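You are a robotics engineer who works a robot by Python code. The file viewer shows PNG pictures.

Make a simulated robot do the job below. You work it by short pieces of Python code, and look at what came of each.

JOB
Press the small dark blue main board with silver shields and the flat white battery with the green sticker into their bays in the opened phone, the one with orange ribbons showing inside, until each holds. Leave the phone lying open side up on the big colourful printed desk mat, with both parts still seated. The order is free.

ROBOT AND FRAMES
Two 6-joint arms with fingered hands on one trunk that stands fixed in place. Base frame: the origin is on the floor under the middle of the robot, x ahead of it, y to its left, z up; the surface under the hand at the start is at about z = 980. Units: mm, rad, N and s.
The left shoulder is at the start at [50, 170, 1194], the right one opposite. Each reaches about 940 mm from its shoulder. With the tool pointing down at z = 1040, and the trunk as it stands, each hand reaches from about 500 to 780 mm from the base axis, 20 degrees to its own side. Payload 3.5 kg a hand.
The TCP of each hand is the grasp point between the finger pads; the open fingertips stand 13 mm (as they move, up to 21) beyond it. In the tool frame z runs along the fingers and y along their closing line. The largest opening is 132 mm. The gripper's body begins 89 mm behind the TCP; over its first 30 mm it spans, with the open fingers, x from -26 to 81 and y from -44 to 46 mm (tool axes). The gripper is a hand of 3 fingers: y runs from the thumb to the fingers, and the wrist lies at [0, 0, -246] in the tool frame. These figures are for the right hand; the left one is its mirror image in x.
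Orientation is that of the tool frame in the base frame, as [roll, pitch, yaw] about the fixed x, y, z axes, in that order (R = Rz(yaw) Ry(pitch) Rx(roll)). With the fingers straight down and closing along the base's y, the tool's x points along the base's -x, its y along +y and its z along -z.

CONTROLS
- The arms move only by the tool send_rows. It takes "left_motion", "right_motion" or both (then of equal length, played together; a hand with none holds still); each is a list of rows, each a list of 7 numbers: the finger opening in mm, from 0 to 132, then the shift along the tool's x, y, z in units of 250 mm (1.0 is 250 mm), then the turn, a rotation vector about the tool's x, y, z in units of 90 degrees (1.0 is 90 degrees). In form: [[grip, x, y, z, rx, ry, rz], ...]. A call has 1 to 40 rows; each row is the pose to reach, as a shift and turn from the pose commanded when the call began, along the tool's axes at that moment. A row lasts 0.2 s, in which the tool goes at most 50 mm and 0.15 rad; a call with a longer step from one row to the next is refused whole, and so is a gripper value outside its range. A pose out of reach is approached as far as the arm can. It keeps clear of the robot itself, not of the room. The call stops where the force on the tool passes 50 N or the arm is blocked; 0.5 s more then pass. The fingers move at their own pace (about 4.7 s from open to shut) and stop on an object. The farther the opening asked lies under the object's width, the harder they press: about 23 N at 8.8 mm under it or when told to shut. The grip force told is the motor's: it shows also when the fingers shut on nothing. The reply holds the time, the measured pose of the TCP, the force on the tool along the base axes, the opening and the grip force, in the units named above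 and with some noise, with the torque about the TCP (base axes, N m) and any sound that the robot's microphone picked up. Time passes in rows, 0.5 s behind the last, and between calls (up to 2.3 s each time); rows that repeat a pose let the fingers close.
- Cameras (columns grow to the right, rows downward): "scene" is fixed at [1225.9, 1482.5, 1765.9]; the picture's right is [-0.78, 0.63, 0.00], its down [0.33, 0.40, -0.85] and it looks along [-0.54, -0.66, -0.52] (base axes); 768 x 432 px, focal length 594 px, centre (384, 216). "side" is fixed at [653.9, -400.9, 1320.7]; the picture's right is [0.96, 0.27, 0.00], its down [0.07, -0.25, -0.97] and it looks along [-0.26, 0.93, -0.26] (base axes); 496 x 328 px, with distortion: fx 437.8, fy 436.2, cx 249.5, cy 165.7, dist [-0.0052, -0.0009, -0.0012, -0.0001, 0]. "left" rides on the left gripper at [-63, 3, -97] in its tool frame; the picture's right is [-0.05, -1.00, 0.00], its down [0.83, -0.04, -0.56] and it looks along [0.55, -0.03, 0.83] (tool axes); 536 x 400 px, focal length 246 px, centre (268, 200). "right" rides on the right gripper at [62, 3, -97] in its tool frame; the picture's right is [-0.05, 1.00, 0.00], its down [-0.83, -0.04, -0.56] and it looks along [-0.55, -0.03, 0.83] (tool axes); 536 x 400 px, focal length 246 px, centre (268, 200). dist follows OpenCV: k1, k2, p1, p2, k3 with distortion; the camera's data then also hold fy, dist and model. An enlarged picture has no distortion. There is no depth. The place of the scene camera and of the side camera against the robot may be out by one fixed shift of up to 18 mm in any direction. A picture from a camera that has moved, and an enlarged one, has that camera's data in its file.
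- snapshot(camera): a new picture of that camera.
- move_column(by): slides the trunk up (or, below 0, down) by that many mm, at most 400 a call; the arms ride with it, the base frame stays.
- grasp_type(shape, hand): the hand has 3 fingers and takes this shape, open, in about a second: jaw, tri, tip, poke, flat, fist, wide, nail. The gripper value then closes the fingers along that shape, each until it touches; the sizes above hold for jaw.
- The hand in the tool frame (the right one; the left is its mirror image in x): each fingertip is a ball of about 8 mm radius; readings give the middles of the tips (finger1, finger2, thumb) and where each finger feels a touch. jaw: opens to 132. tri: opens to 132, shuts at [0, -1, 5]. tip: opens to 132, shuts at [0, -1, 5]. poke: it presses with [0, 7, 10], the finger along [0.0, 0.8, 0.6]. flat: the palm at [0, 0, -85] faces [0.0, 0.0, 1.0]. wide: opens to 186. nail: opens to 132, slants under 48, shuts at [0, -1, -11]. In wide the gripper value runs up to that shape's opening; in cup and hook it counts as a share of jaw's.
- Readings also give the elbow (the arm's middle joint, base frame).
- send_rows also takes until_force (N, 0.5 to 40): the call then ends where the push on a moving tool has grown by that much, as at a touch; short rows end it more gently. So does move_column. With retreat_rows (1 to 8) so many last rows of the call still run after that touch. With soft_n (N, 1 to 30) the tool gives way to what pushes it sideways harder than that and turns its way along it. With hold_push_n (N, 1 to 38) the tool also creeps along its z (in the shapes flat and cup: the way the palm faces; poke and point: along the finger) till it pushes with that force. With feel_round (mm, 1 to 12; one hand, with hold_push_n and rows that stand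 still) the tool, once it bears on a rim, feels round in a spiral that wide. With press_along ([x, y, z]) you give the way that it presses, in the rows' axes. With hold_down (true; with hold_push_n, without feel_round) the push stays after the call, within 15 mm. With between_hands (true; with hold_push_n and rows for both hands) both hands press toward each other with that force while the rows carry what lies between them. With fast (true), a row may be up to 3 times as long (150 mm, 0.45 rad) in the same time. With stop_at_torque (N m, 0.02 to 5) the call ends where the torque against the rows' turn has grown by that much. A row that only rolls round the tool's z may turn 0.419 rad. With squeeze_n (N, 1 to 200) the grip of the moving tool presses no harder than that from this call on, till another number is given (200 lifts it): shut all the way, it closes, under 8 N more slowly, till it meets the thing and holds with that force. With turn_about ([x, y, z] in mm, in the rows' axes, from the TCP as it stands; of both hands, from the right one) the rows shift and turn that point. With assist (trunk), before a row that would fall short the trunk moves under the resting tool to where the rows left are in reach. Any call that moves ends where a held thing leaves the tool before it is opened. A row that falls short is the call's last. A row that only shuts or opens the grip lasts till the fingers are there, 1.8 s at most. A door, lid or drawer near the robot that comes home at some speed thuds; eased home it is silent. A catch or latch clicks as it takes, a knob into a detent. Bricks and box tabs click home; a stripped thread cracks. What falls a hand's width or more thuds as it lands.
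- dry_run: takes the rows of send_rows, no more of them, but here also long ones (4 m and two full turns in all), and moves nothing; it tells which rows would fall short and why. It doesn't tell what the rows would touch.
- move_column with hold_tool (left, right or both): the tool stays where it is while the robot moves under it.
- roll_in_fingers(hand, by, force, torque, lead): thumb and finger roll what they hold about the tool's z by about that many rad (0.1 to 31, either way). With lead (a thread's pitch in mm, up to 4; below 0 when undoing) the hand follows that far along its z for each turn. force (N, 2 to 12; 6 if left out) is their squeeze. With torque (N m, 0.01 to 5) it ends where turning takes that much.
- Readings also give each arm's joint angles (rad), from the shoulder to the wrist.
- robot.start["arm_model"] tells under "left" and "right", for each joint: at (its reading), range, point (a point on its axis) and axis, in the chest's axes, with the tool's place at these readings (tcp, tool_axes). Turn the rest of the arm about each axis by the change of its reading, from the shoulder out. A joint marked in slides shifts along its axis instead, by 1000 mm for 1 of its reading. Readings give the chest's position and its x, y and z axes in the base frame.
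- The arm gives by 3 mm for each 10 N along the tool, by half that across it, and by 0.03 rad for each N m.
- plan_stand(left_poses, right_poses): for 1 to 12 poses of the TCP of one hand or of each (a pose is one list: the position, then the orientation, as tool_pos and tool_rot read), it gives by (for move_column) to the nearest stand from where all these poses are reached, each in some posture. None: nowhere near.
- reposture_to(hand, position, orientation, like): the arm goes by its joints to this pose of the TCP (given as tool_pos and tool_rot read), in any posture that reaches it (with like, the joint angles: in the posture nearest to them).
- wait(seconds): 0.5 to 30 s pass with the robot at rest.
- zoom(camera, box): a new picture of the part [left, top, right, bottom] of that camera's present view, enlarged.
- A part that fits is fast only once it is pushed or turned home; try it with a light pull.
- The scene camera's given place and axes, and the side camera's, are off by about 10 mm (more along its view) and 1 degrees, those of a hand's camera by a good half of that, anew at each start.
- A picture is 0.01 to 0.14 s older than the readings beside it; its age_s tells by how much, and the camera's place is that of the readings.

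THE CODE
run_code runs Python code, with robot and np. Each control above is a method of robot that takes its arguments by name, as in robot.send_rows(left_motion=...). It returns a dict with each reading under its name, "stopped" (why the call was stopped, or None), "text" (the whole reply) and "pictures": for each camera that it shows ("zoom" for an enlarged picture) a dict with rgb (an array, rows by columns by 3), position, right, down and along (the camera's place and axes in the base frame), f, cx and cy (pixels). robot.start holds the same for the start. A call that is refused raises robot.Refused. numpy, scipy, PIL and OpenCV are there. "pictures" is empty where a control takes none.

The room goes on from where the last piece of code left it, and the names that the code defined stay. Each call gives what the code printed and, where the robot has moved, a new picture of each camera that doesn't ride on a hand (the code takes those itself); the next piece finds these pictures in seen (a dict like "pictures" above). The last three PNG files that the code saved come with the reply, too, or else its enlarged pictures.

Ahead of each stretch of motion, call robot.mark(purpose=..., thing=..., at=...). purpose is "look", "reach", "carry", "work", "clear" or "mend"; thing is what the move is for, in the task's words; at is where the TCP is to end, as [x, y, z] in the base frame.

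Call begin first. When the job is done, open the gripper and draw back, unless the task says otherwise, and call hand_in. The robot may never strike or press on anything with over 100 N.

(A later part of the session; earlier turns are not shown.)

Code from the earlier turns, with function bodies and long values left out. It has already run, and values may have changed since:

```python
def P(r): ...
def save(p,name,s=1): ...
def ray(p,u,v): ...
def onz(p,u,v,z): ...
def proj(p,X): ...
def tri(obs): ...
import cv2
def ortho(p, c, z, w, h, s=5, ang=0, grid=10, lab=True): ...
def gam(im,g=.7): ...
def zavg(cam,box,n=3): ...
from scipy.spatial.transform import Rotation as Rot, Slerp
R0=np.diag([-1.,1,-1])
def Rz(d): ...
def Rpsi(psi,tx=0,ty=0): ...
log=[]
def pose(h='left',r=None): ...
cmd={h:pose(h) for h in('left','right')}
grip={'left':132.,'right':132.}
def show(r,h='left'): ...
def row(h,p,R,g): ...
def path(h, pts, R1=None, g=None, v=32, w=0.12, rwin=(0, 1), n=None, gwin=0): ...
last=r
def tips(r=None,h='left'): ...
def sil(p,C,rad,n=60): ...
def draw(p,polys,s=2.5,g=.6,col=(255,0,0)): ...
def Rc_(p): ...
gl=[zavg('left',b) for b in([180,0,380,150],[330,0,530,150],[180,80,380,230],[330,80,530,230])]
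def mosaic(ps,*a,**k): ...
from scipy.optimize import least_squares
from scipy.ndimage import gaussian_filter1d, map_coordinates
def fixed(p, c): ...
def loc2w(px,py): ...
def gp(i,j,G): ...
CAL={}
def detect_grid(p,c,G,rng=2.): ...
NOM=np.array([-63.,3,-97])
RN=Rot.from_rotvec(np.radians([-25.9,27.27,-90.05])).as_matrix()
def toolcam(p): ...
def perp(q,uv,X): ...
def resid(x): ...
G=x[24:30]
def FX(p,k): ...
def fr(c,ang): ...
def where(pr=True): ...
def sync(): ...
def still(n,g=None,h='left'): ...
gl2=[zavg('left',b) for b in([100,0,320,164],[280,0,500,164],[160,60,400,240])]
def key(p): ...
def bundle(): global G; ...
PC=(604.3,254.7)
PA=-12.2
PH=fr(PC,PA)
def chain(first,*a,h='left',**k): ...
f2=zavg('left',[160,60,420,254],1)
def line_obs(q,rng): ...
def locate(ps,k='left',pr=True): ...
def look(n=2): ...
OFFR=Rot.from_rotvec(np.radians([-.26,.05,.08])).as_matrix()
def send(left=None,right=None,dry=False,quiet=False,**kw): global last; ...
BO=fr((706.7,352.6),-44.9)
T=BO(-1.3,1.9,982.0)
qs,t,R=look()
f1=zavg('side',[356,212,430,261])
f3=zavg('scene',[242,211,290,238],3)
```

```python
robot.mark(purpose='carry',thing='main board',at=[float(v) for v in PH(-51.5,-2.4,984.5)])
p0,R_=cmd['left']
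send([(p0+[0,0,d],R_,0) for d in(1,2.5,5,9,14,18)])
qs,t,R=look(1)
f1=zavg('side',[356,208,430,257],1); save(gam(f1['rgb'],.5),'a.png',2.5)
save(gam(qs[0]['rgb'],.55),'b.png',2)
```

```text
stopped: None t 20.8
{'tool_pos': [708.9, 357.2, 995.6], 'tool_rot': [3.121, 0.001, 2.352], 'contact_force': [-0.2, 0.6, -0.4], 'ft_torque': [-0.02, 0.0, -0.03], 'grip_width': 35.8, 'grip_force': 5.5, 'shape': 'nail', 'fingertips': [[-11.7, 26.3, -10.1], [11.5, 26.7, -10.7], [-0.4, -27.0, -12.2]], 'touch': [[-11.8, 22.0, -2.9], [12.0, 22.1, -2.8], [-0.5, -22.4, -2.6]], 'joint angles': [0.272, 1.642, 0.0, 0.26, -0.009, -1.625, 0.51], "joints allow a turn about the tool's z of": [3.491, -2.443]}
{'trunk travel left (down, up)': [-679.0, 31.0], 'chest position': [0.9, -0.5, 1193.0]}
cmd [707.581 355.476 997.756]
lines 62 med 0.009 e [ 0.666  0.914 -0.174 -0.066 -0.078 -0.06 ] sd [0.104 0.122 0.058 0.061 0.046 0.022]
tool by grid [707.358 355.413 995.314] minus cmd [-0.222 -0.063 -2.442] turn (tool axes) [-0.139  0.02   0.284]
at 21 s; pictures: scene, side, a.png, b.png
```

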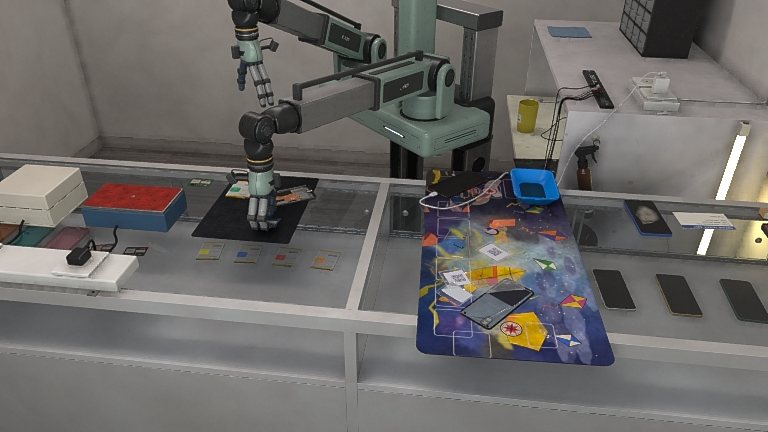

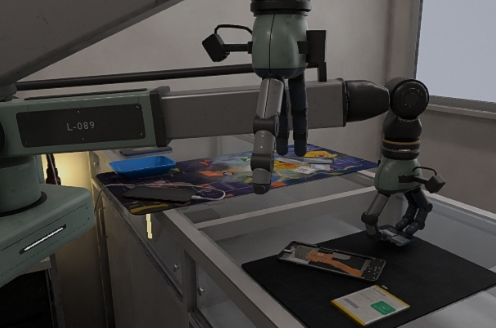

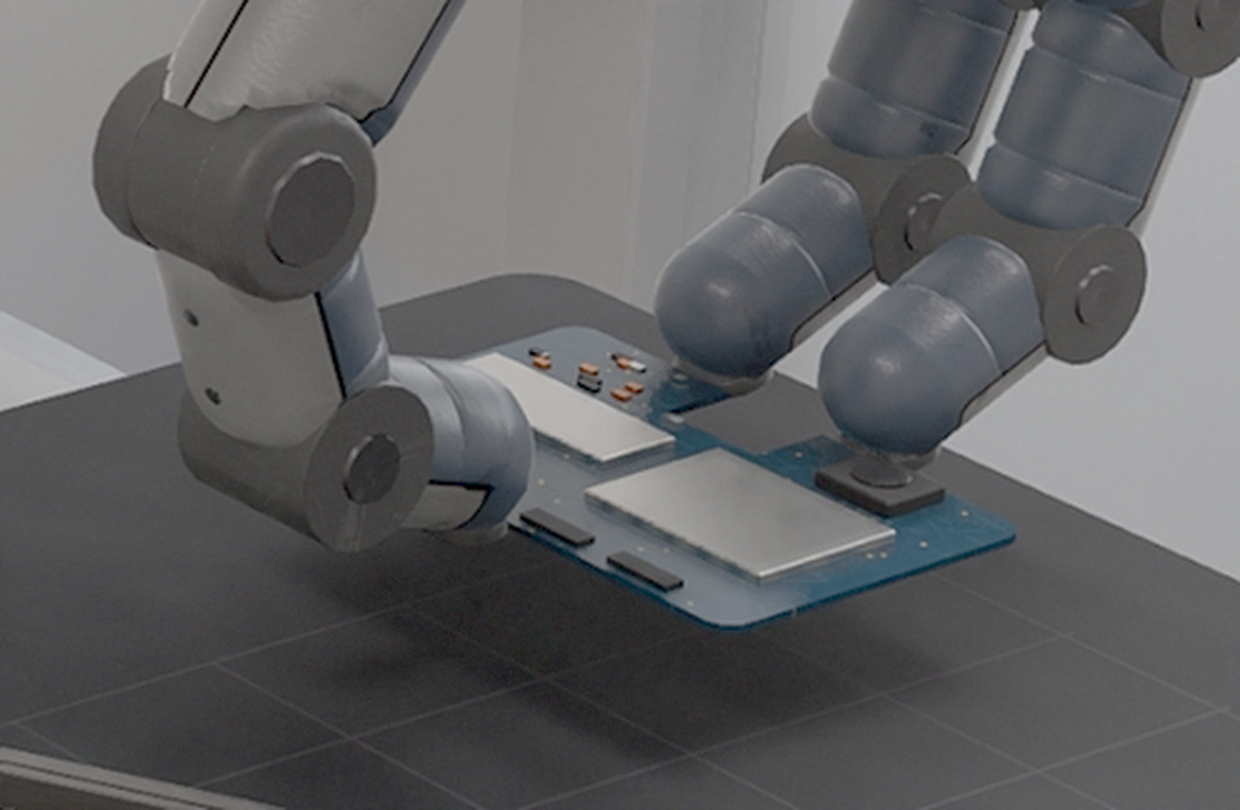

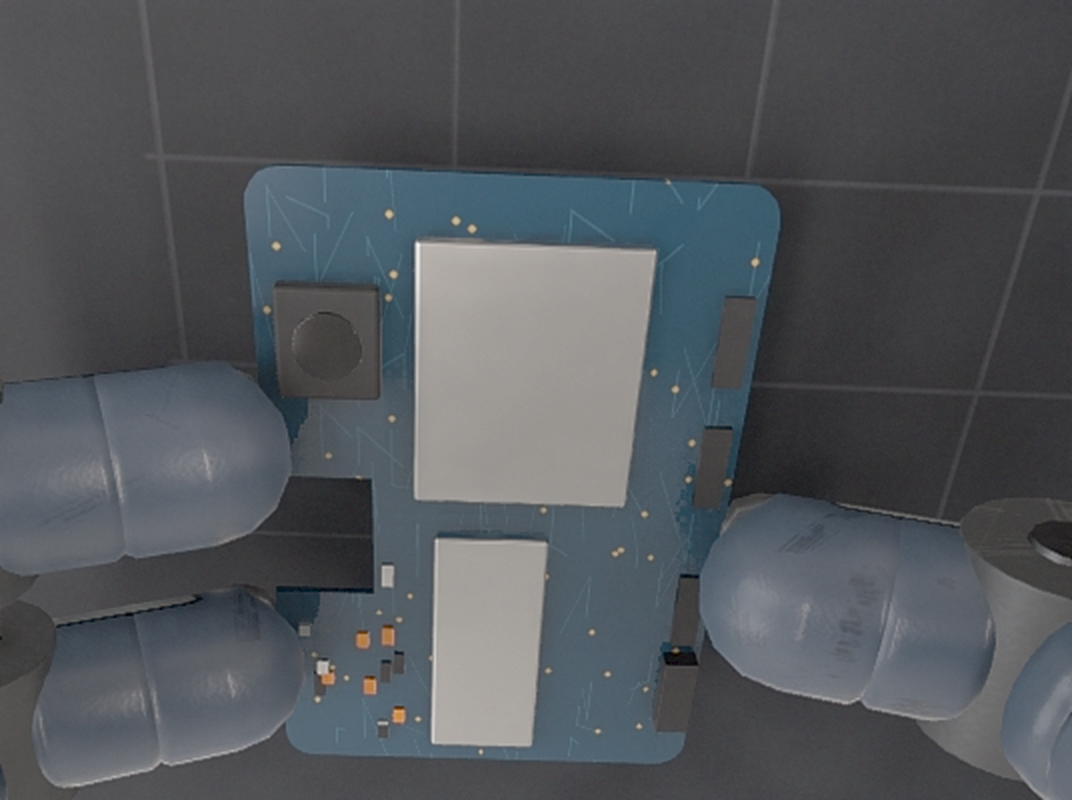

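```python
D0=np.array([(213,103),(716,107),(782,121),(549,165),(597,237),(818,236),(758,241),(814,304),(807,320),(489,415),(254,437),(316,489),(155,512),(251,515),(487,534),(428,549),(661,524),(643,549),(580,577),(534,580),(784,613),(165,566),(229,568),(113,355),(168,269)],float)
DOTS=np.c_[(D0[:,0]-480)/12,(361.5-D0[:,1])/12,np.zeros(len(D0))]
def board_pose(q,c0,R0_):
    im=q['rgb'].astype(float); y=im[...,0]-im[...,2]; y=cv2.GaussianBlur(y,(0,0),1.)-cv2.GaussianBlur(y,(0,0),4)
    l=im[...,0]; l=cv2.GaussianBlur(l,(0,0),1.2)-cv2.GaussianBlur(l,(0,0),3)
    pk=np.argwhere((l==cv2.dilate(l,np.ones((5,5))))&(l>12)&(y>7)); c=[]
    for i,j in pk:
        if 1<i<im.shape[0]-2 and 1<j<im.shape[1]-2:
            c.append((j+.5+.5*(l[i,j-1]-l[i,j+1])/(l[i,j-1]-2*l[i,j]+l[i,j+1]),i+.5+.5*(l[i-1,j]-l[i+1,j])/(l[i-1,j]-2*l[i,j]+l[i+1,j])))
    c=np.array(c)
    def pr(x): return proj(q,c0+x[:3]+DOTS@(R0_@Rot.from_rotvec(np.radians(x[3:])).as_matrix()).T)
    def dist(x): return np.linalg.norm(pr(x)[:,None]-c[None],axis=2)
    x=min((np.array([a,b,0,0,0,w]) for a in np.arange(-4,4.1,.5) for b in np.arange(-4,4.1,.5) for w in(-3,-1.5,0,1.5,3)),key=lambda x:np.minimum(dist(x).min(1),5).sum())
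    for th in(5,3,1.5):
        d=dist(x); ok=d.min(1)<th; m=c[d.argmin(1)]
        so=least_squares(lambda x:(pr(x)-m)[ok].ravel(),x,loss='soft_l1'); x=so.x
    print('dots',ok.sum(),'rms px',np.sqrt(np.mean(so.fun**2)).round(2))
    return c0+x[:3],R0_@Rot.from_rotvec(np.radians(x[3:])).as_matrix()
bc,bR=board_pose(qs[0],t+R@[-2.4,0,-3.3],R@R0)
bt,bRt=R.T@(bc-t),R.T@bR; print('board in tool',bt,np.degrees(Rot.from_matrix(R0@bRt).as_rotvec()))
cmd['left']=(t,R)
def Rx(d): return Rot.from_euler('x',d,degrees=True).as_matrix()
Rb=Rz(PA+90)@Rx(2.0); Rt=Rb@bRt.T; T=PH(-51.3,0.2,996)-Rt@bt; print(T,np.degrees(Rot.from_matrix(Rpsi(77.8).T@Rt).as_rotvec()))
ps=path('left',[t+[-8,-4,28],T+[0,0,35],T],Rt,w=.13)
send(ps)
qs,t,R=look()
f1=zavg('side',[262,218,347,274]); save(gam(f1['rgb'],.55),'a.png',2.5)
save(gam(qs[0]['rgb'],.55),'b.png',2.5)
def inPH(X): return Rz(-PA)@(np.array(X)-[PC[0],PC[1],0])
bc,bR=board_pose(qs[0],t+R@bt,R@bRt); print('board in phone',inPH(bc),np.degrees(Rot.from_matrix(Rz(PA+90).T@bR).as_rotvec()))
```

```text
dots 24 rms px 0.17
board in tool [-2.524 -0.299 -3.201] [0.057 0.083 0.109]
[553.266 263.362 992.808] [-1.943 -0.081  0.111]
stopped: None t 25.9
{'tool_pos': [554.4, 263.7, 989.9], 'tool_rot': [3.112, -0.002, -1.787], 'contact_force': [-0.6, -0.5, 0.0], 'ft_torque': [0.0, 0.0, 0.01], 'grip_width': 36.1, 'grip_force': 5.2, 'shape': 'nail', 'fingertips': [[-11.7, 26.3, -10.1], [12.3, 26.5, -10.2], [-0.4, -27.0, -12.2]], 'touch': [[-12.5, 22.0, -2.7], [12.4, 21.6, -3.1], [-0.2, -21.1, -3.7]], 'joint angles': [0.178, 1.656, 0.0, 0.101, -0.01, -1.686, 2.747], "joints allow a turn about the tool's z of": [5.76, -0.175]}
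{'trunk travel left (down, up)': [-679.0, 31.0], 'chest position': [0.7, -0.7, 1193.0]}
cmd [553.266 263.362 992.808]
lines 74 med 0.009 e [-1.24   1.953  1.065 -0.231 -0.077 -0.112] sd [0.083 0.063 0.093 0.024 0.027 0.013]
tool by grid [550.433 261.166 991.85 ] minus cmd [-2.833 -2.196 -0.957] turn (tool axes) [0.056 0.35  0.06 ]
dots 22 rms px 0.16
board in phone [-54.216  -2.512 995.441] [ 0.273  0.293 -0.067]
at 26 s; pictures: scene, side, a.png, b.png
```

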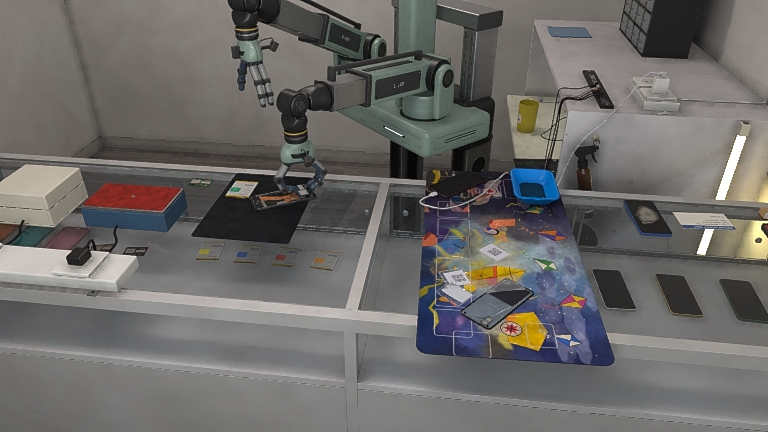

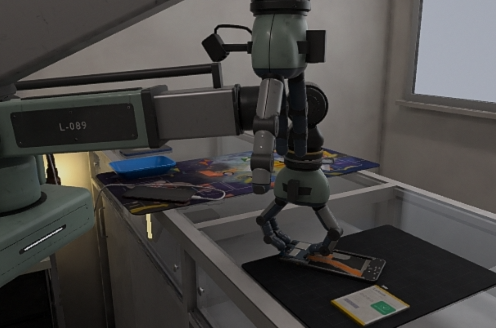

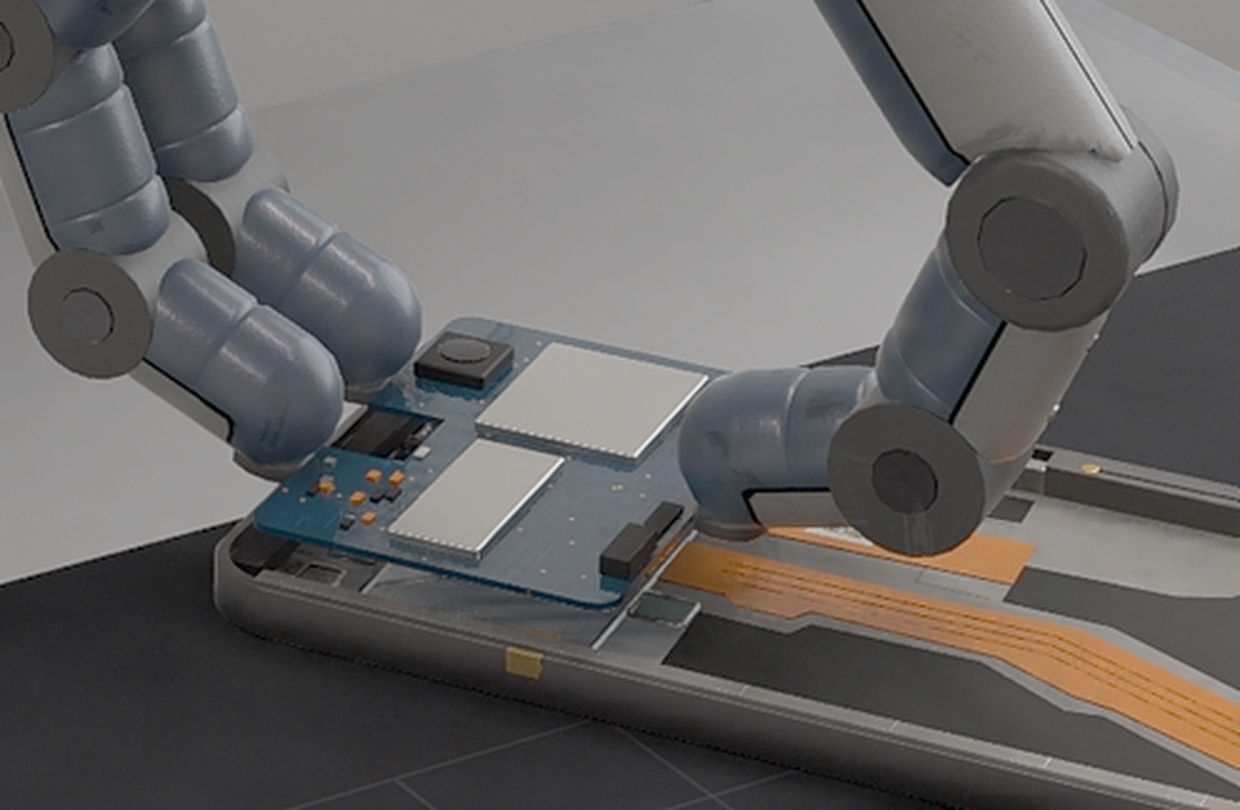

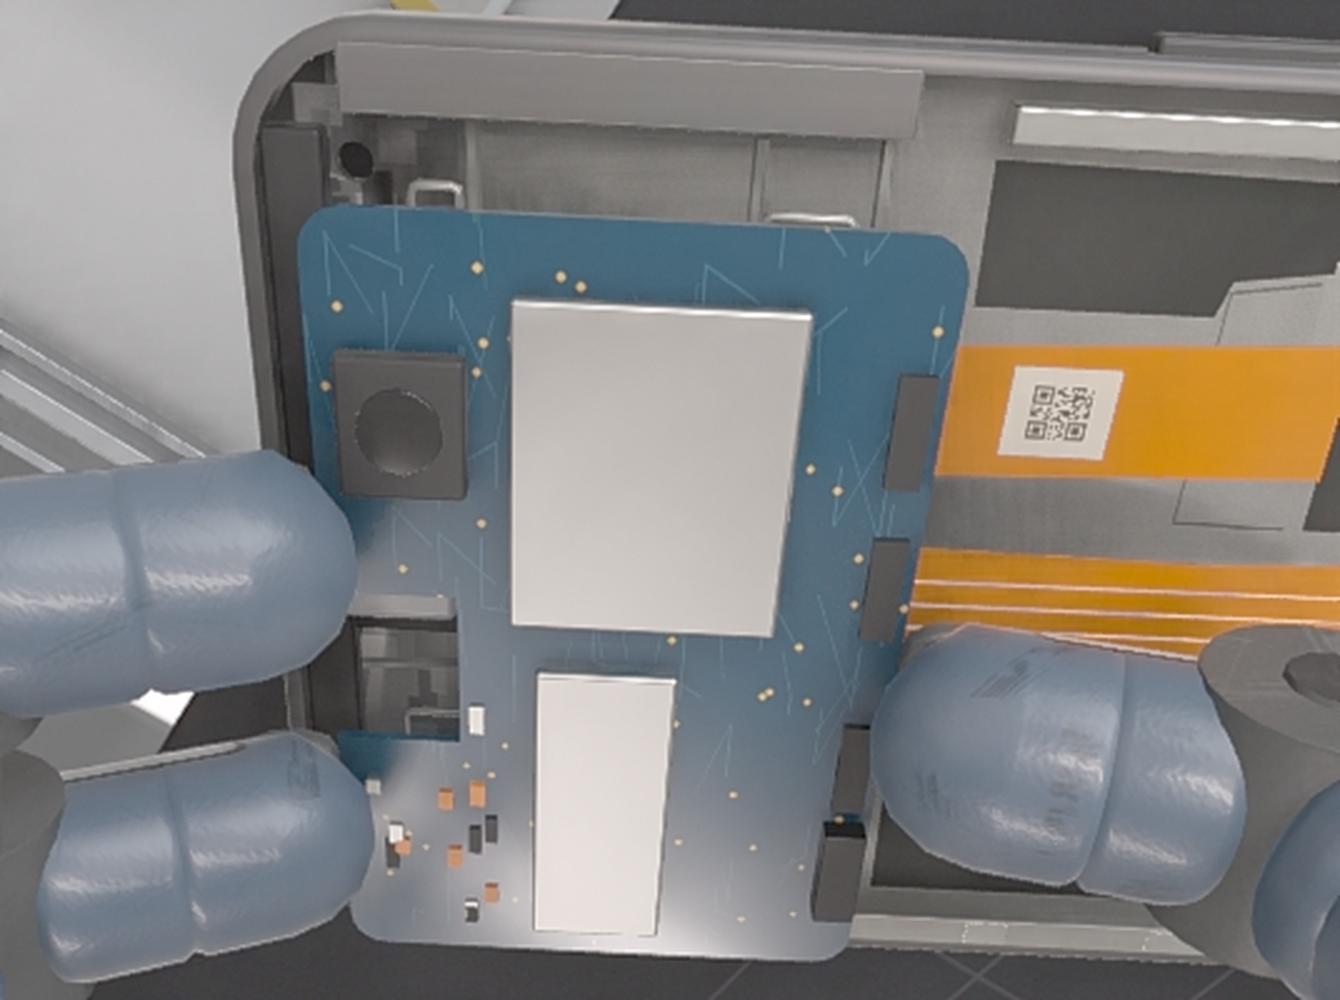

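```python
BOUT=np.array([(-31.6,-22.5),(31.6,-22.5),(31.6,22.5),(3.5,22.5),(3.5,12.3),(-9.5,12.3),(-9.5,22.5),(-31.6,22.5),(-31.6,-22.5)]);BOUT=np.c_[BOUT,np.zeros(9)]
def phone_lines():
    L=[[(-74.7,37.7,989.4),(-74.7,33.7,989.4),(-35.8,33.7,989.4),(-35.8,37.7,989.4)],[(-3.2,37.7,989.4),(-3.2,33.7,989.4),(61.5,33.7,989.4),(61,-7,989.4),(59.6,-11.5,989.4),(59.6,-33.3,989.4),(-74.7,-33.3,989.4)],[(-75.4,32,988.4),(-75.4,-31,988.4)]]
    return [np.array([PH(*p) for p in l]) for l in L]
bt,bRt=R.T@(bc-t),R.T@bR; print('board in tool',bt,np.degrees(Rot.from_matrix(R0@bRt).as_rotvec()))
rq,_,_=locate([zavg('right',b) for b in([395,35,515,125],[270,30,430,150],[300,140,460,260])],'right')
for n,q in(('a',qs[0]),('b',FX(f1,'side')),('c',rq[0])):
    save(draw(q,[proj(q,L) for L in phone_lines()+[bc+BOUT@bR.T]]),n+'.png')
```

```text
board in tool [-2.534  0.324 -3.594] [-1.615  0.023  0.095]
lines 169 med 0.008 e [ 0.068 -0.02   0.044 -0.004  0.001  0.004] sd [0.148 0.096 0.079 0.016 0.022 0.014]
at 26 s; pictures: a.png, b.png, c.png
```

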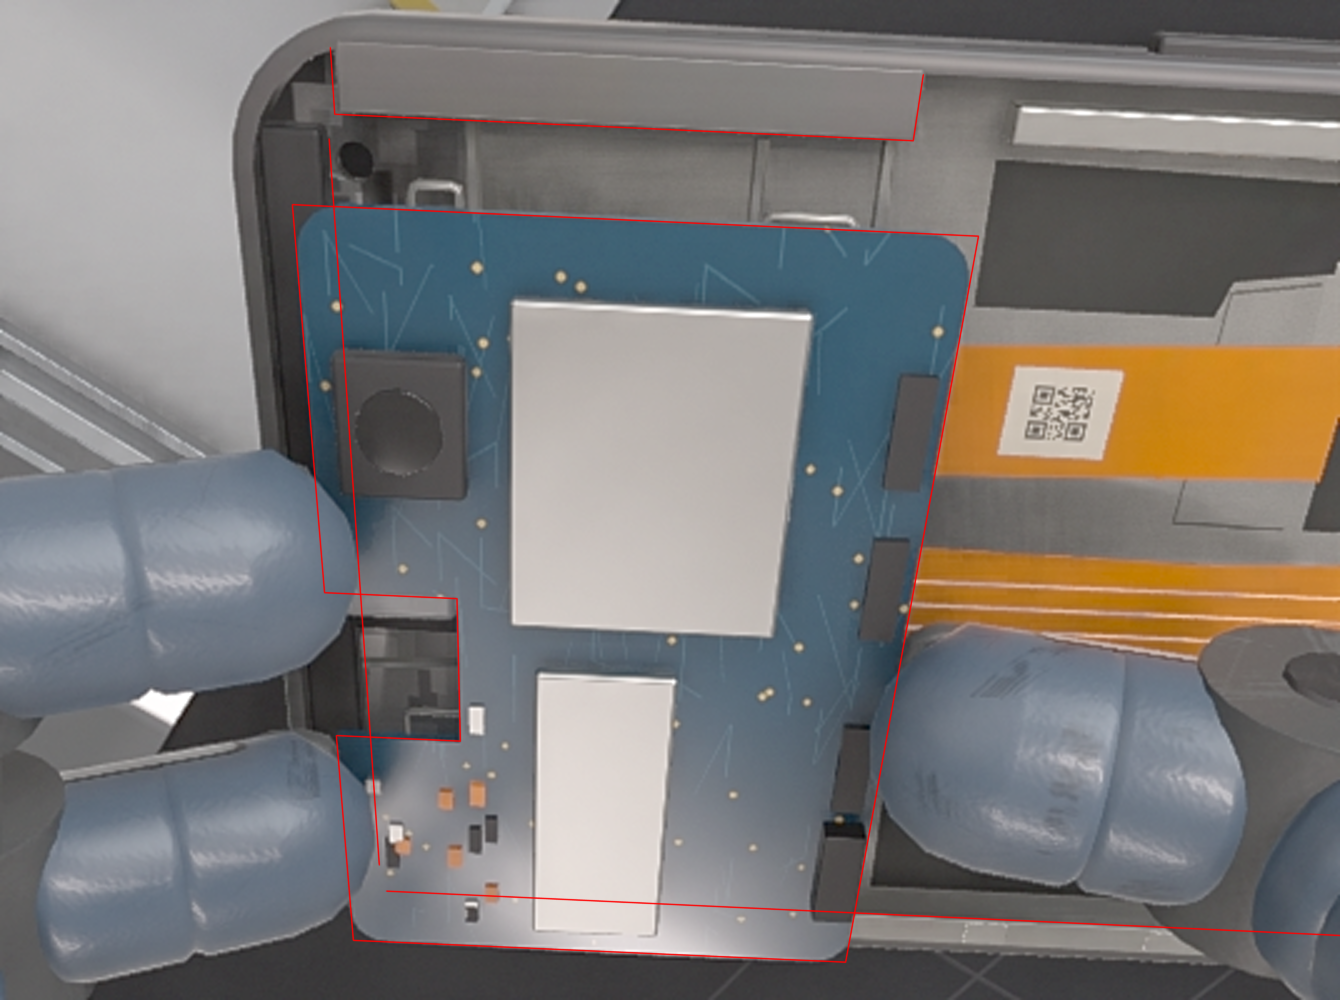

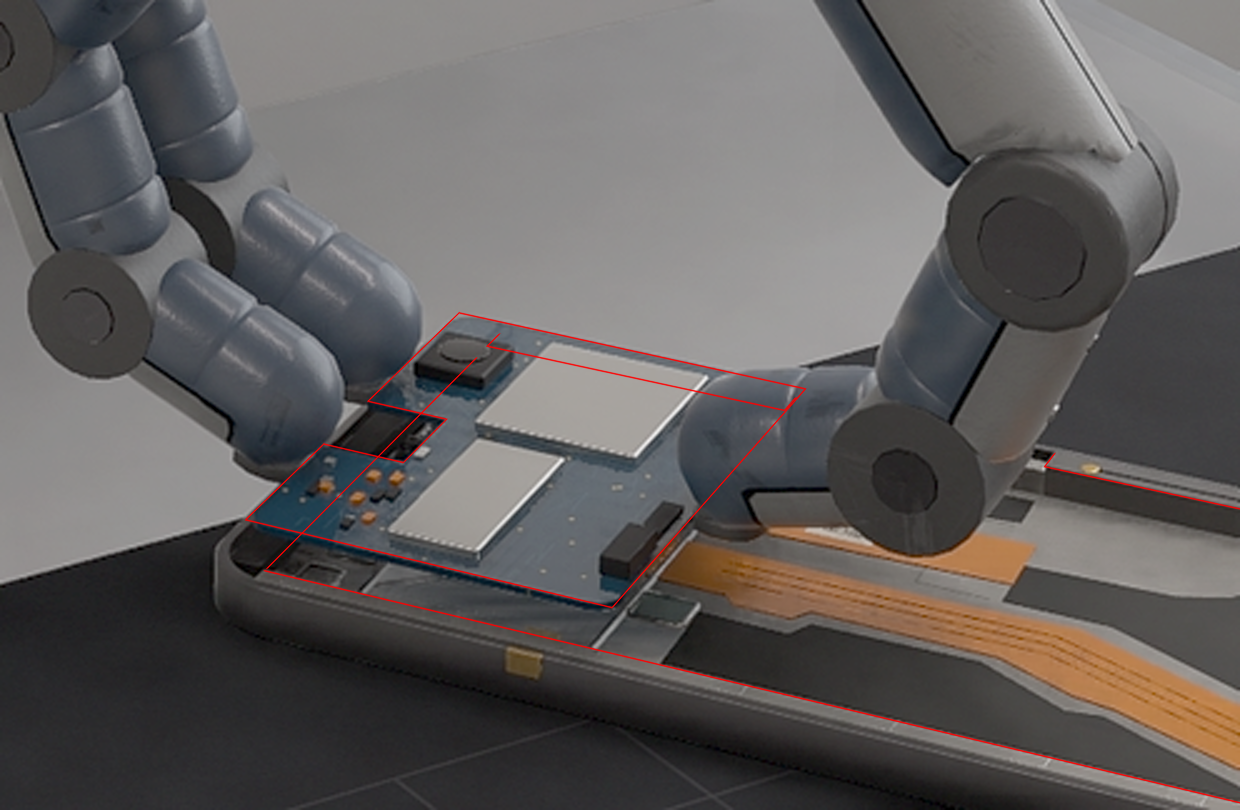

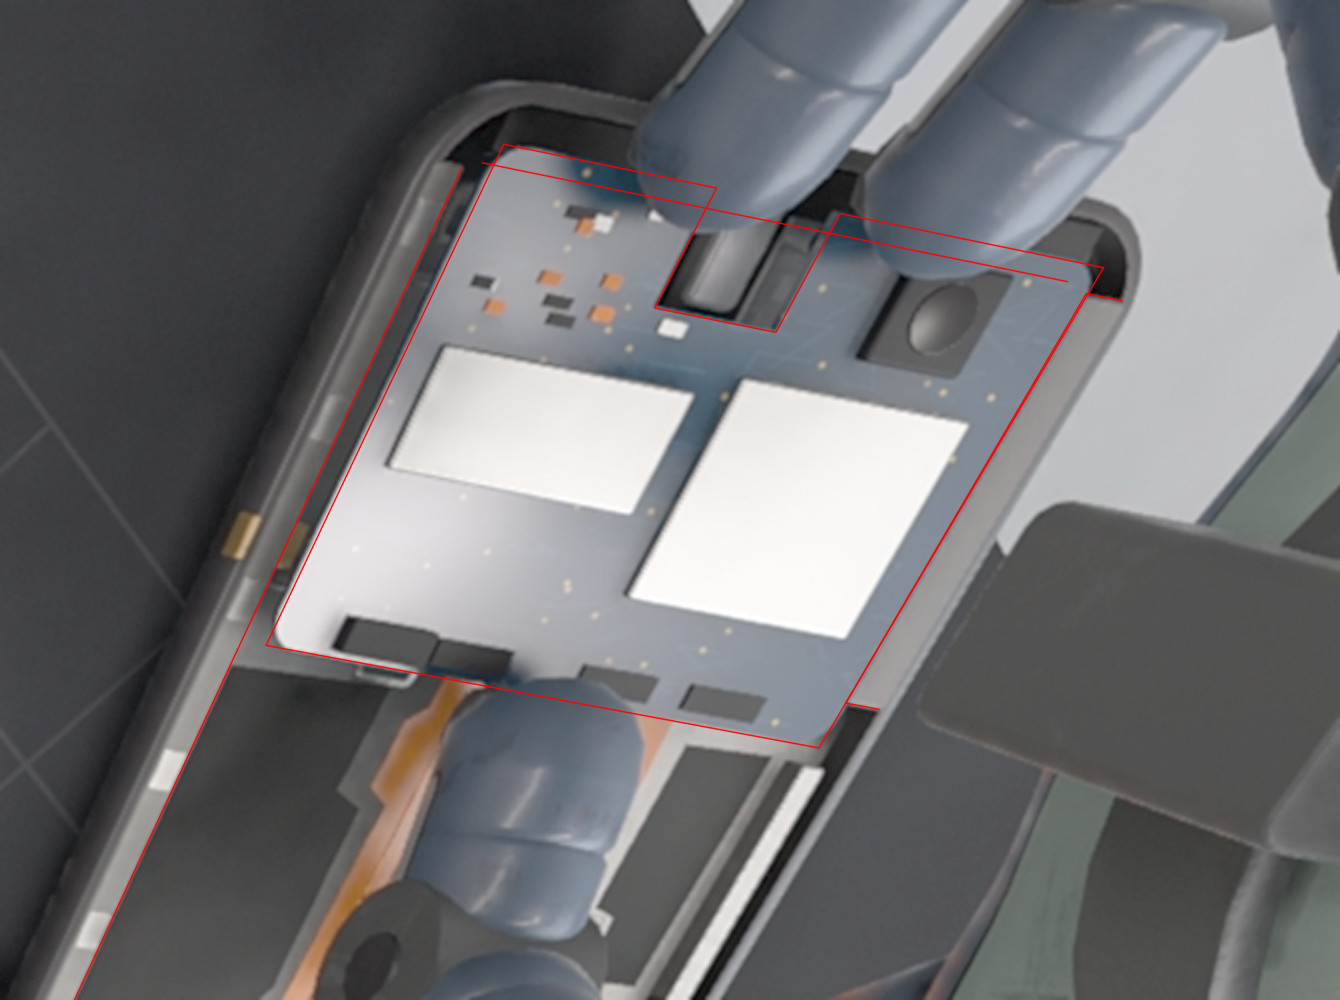

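```python
cmd['left']=(t,R)
Rb=Rz(PA+90)@Rx(1.2); Rt=Rb@bRt.T; T=PH(-51.5,0.2,991)-Rt@bt
ps=path('left',[T+[0,0,3],T],Rt,n=4)+[(T-[0,0,d],Rt,0) for d in(.7,1.3,1.8,2.3,2.7)]
send(ps,until_force=1.5)
qs,t,R=look()
bc,bR=board_pose(qs[0],t+R@bt,R@bRt); print('board in phone',inPH(bc),np.degrees(Rot.from_matrix(Rz(PA+90).T@bR).as_rotvec()))
def three():
    f1=zavg('side',[262,222,347,278]); rq=zavg('right',[395,35,515,125])
    for n,q in(('a',qs[0]),('b',FX(f1,'side')),('c',FX(rq,'right'))):
        save(draw(q,[proj(q,L) for L in phone_lines()],2.2),n+'.png')
three()
```

```text
stopped: stopped in row 9 (left hand): the force on the tool changed by as much as was asked; the commanded pose now lies on the row's line, as far along as the tool got t 28.5
{'tool_pos': [557.2, 265.9, 985.6], 'tool_rot': [3.096, 0.005, -1.785], 'contact_force': [0.1, 0.5, -0.1], 'ft_torque': [0.03, 0.03, 0.01], 'grip_width': 36.1, 'grip_force': 5.0, 'shape': 'nail', 'fingertips': [[-11.7, 26.3, -10.1], [12.3, 26.5, -10.2], [-0.4, -27.0, -12.2]], 'touch': [[-12.1, 21.9, -3.0], [11.9, 21.8, -2.6], [-1.2, -22.1, -4.3]], 'joint angles': [0.175, 1.644, 0.0, 0.108, -0.023, -1.684, 2.751], "joints allow a turn about the tool's z of": [5.76, -0.175]}
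{'trunk travel left (down, up)': [-679.0, 31.0], 'chest position': [0.7, -0.7, 1192.9], 'stopped in row 9 (left hand)': "the force on the tool changed by as much as was asked; the commanded pose now lies on the row's line, as far along as the tool got"}
cmd [557.2 265.9 985.6]
lines 78 med 0.009 e [-1.503  0.262  1.602 -0.265 -0.173 -0.003] sd [0.082 0.055 0.087 0.021 0.027 0.013]
tool by grid [554.655 263.041 986.025] minus cmd [-2.545 -2.859  0.425] turn (tool axes) [-0.096  0.224  0.031]
dots 22 rms px 0.15
board in phone [-50.265   0.186 989.416] [1.816 0.013 0.022]
at 29 s; pictures: scene, side, a.png, b.png, c.png
```

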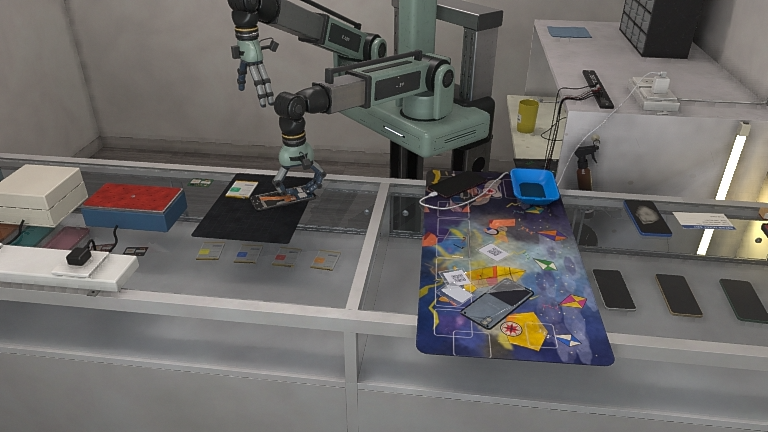

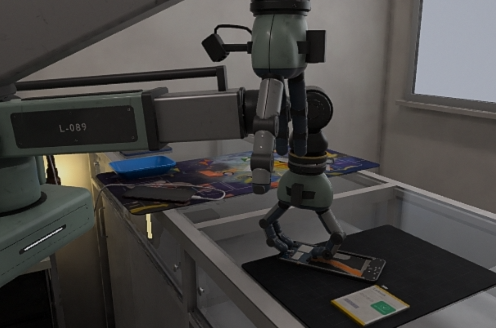

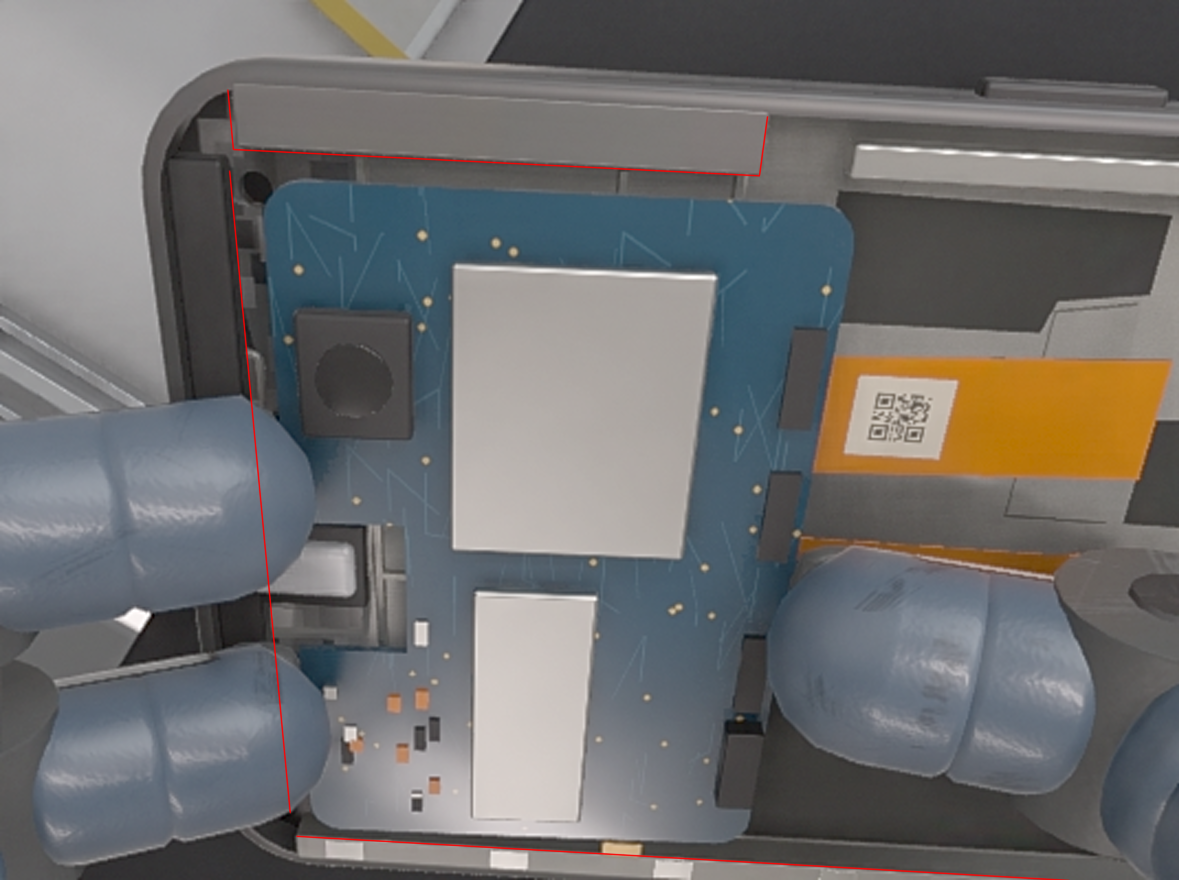

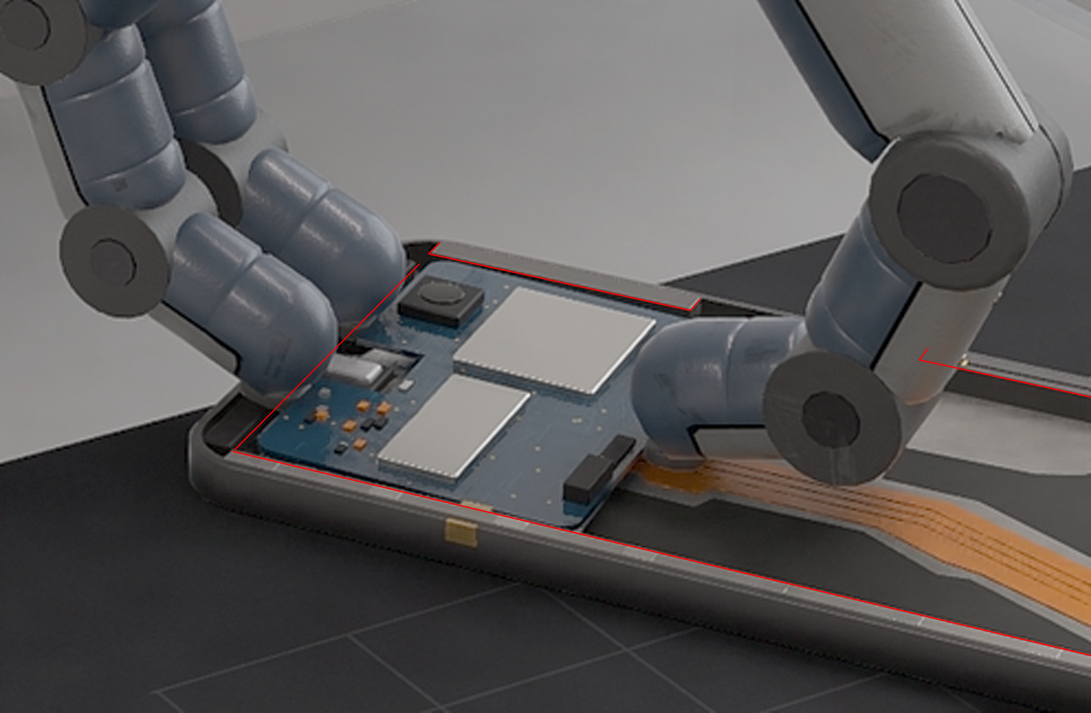

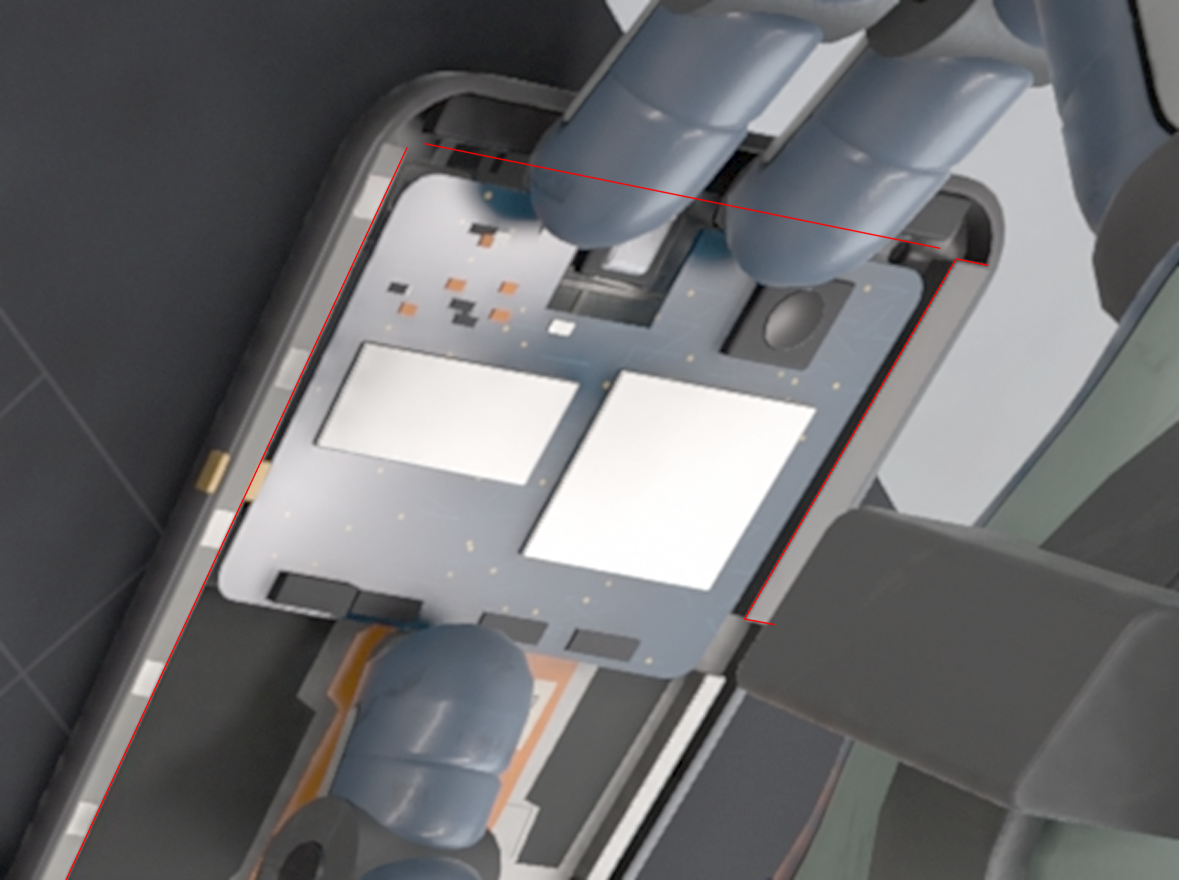

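```python
cmd['left']=(t,R)
d=Rz(PA)@np.array([-1.35,.6,0.1])
send([(t+d*.5,R,0),(t+d,R,0)])
qs,t,R=look()
bc,bR=board_pose(qs[0],t+R@bt,R@bRt); b=inPH(bc); print('board in phone',b,np.degrees(Rot.from_matrix(Rz(PA+90).T@bR).as_rotvec()))
if abs(b[0]+51.7)<.7 and abs(b[1]-.85)<.7:
    robot.mark(purpose='clear',thing='main board',at=[float(v) for v in t])
    send(still(1,43))
    qs,t,R=look()
    bc,bR=board_pose(qs[0],PH(-51.7,.8,987),Rz(PA+90)); b=inPH(bc); print('board in phone',b,np.degrees(Rot.from_matrix(Rz(PA+90).T@bR).as_rotvec()))
three()
```

```text
stopped: None t 29.2
{'tool_pos': [557.7, 266.6, 986.6], 'tool_rot': [3.096, 0.005, -1.785], 'contact_force': [-0.1, -0.6, -0.3], 'ft_torque': [0.02, -0.01, -0.02], 'grip_width': 36.1, 'grip_force': 5.0, 'shape': 'nail', 'fingertips': [[-11.7, 26.3, -10.1], [12.3, 26.5, -10.2], [-0.4, -27.0, -12.2]], 'touch': [[-11.2, 21.5, -2.5], [11.6, 21.4, -2.2], [-0.6, -21.3, -4.2]], 'joint angles': [0.176, 1.644, 0.0, 0.106, -0.021, -1.684, 2.749], "joints allow a turn about the tool's z of": [5.76, -0.175]}
{'trunk travel left (down, up)': [-679.0, 31.0], 'chest position': [0.7, -0.7, 1193.0]}
cmd [553.462 263.912 986.125]
lines 78 med 0.01 e [-1.479  0.059  1.667 -0.226 -0.112  0.002] sd [0.073 0.05  0.079 0.02  0.023 0.013]
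tool by grid [554.228 263.76  986.07 ] minus cmd [ 0.765 -0.152 -0.055] turn (tool axes) [0.031 0.002 0.011]
dots 22 rms px 0.16
board in phone [-50.834   0.797 989.457] [1.794 0.022 0.011]
at 29 s; pictures: scene, side, a.png, b.png, c.png
```

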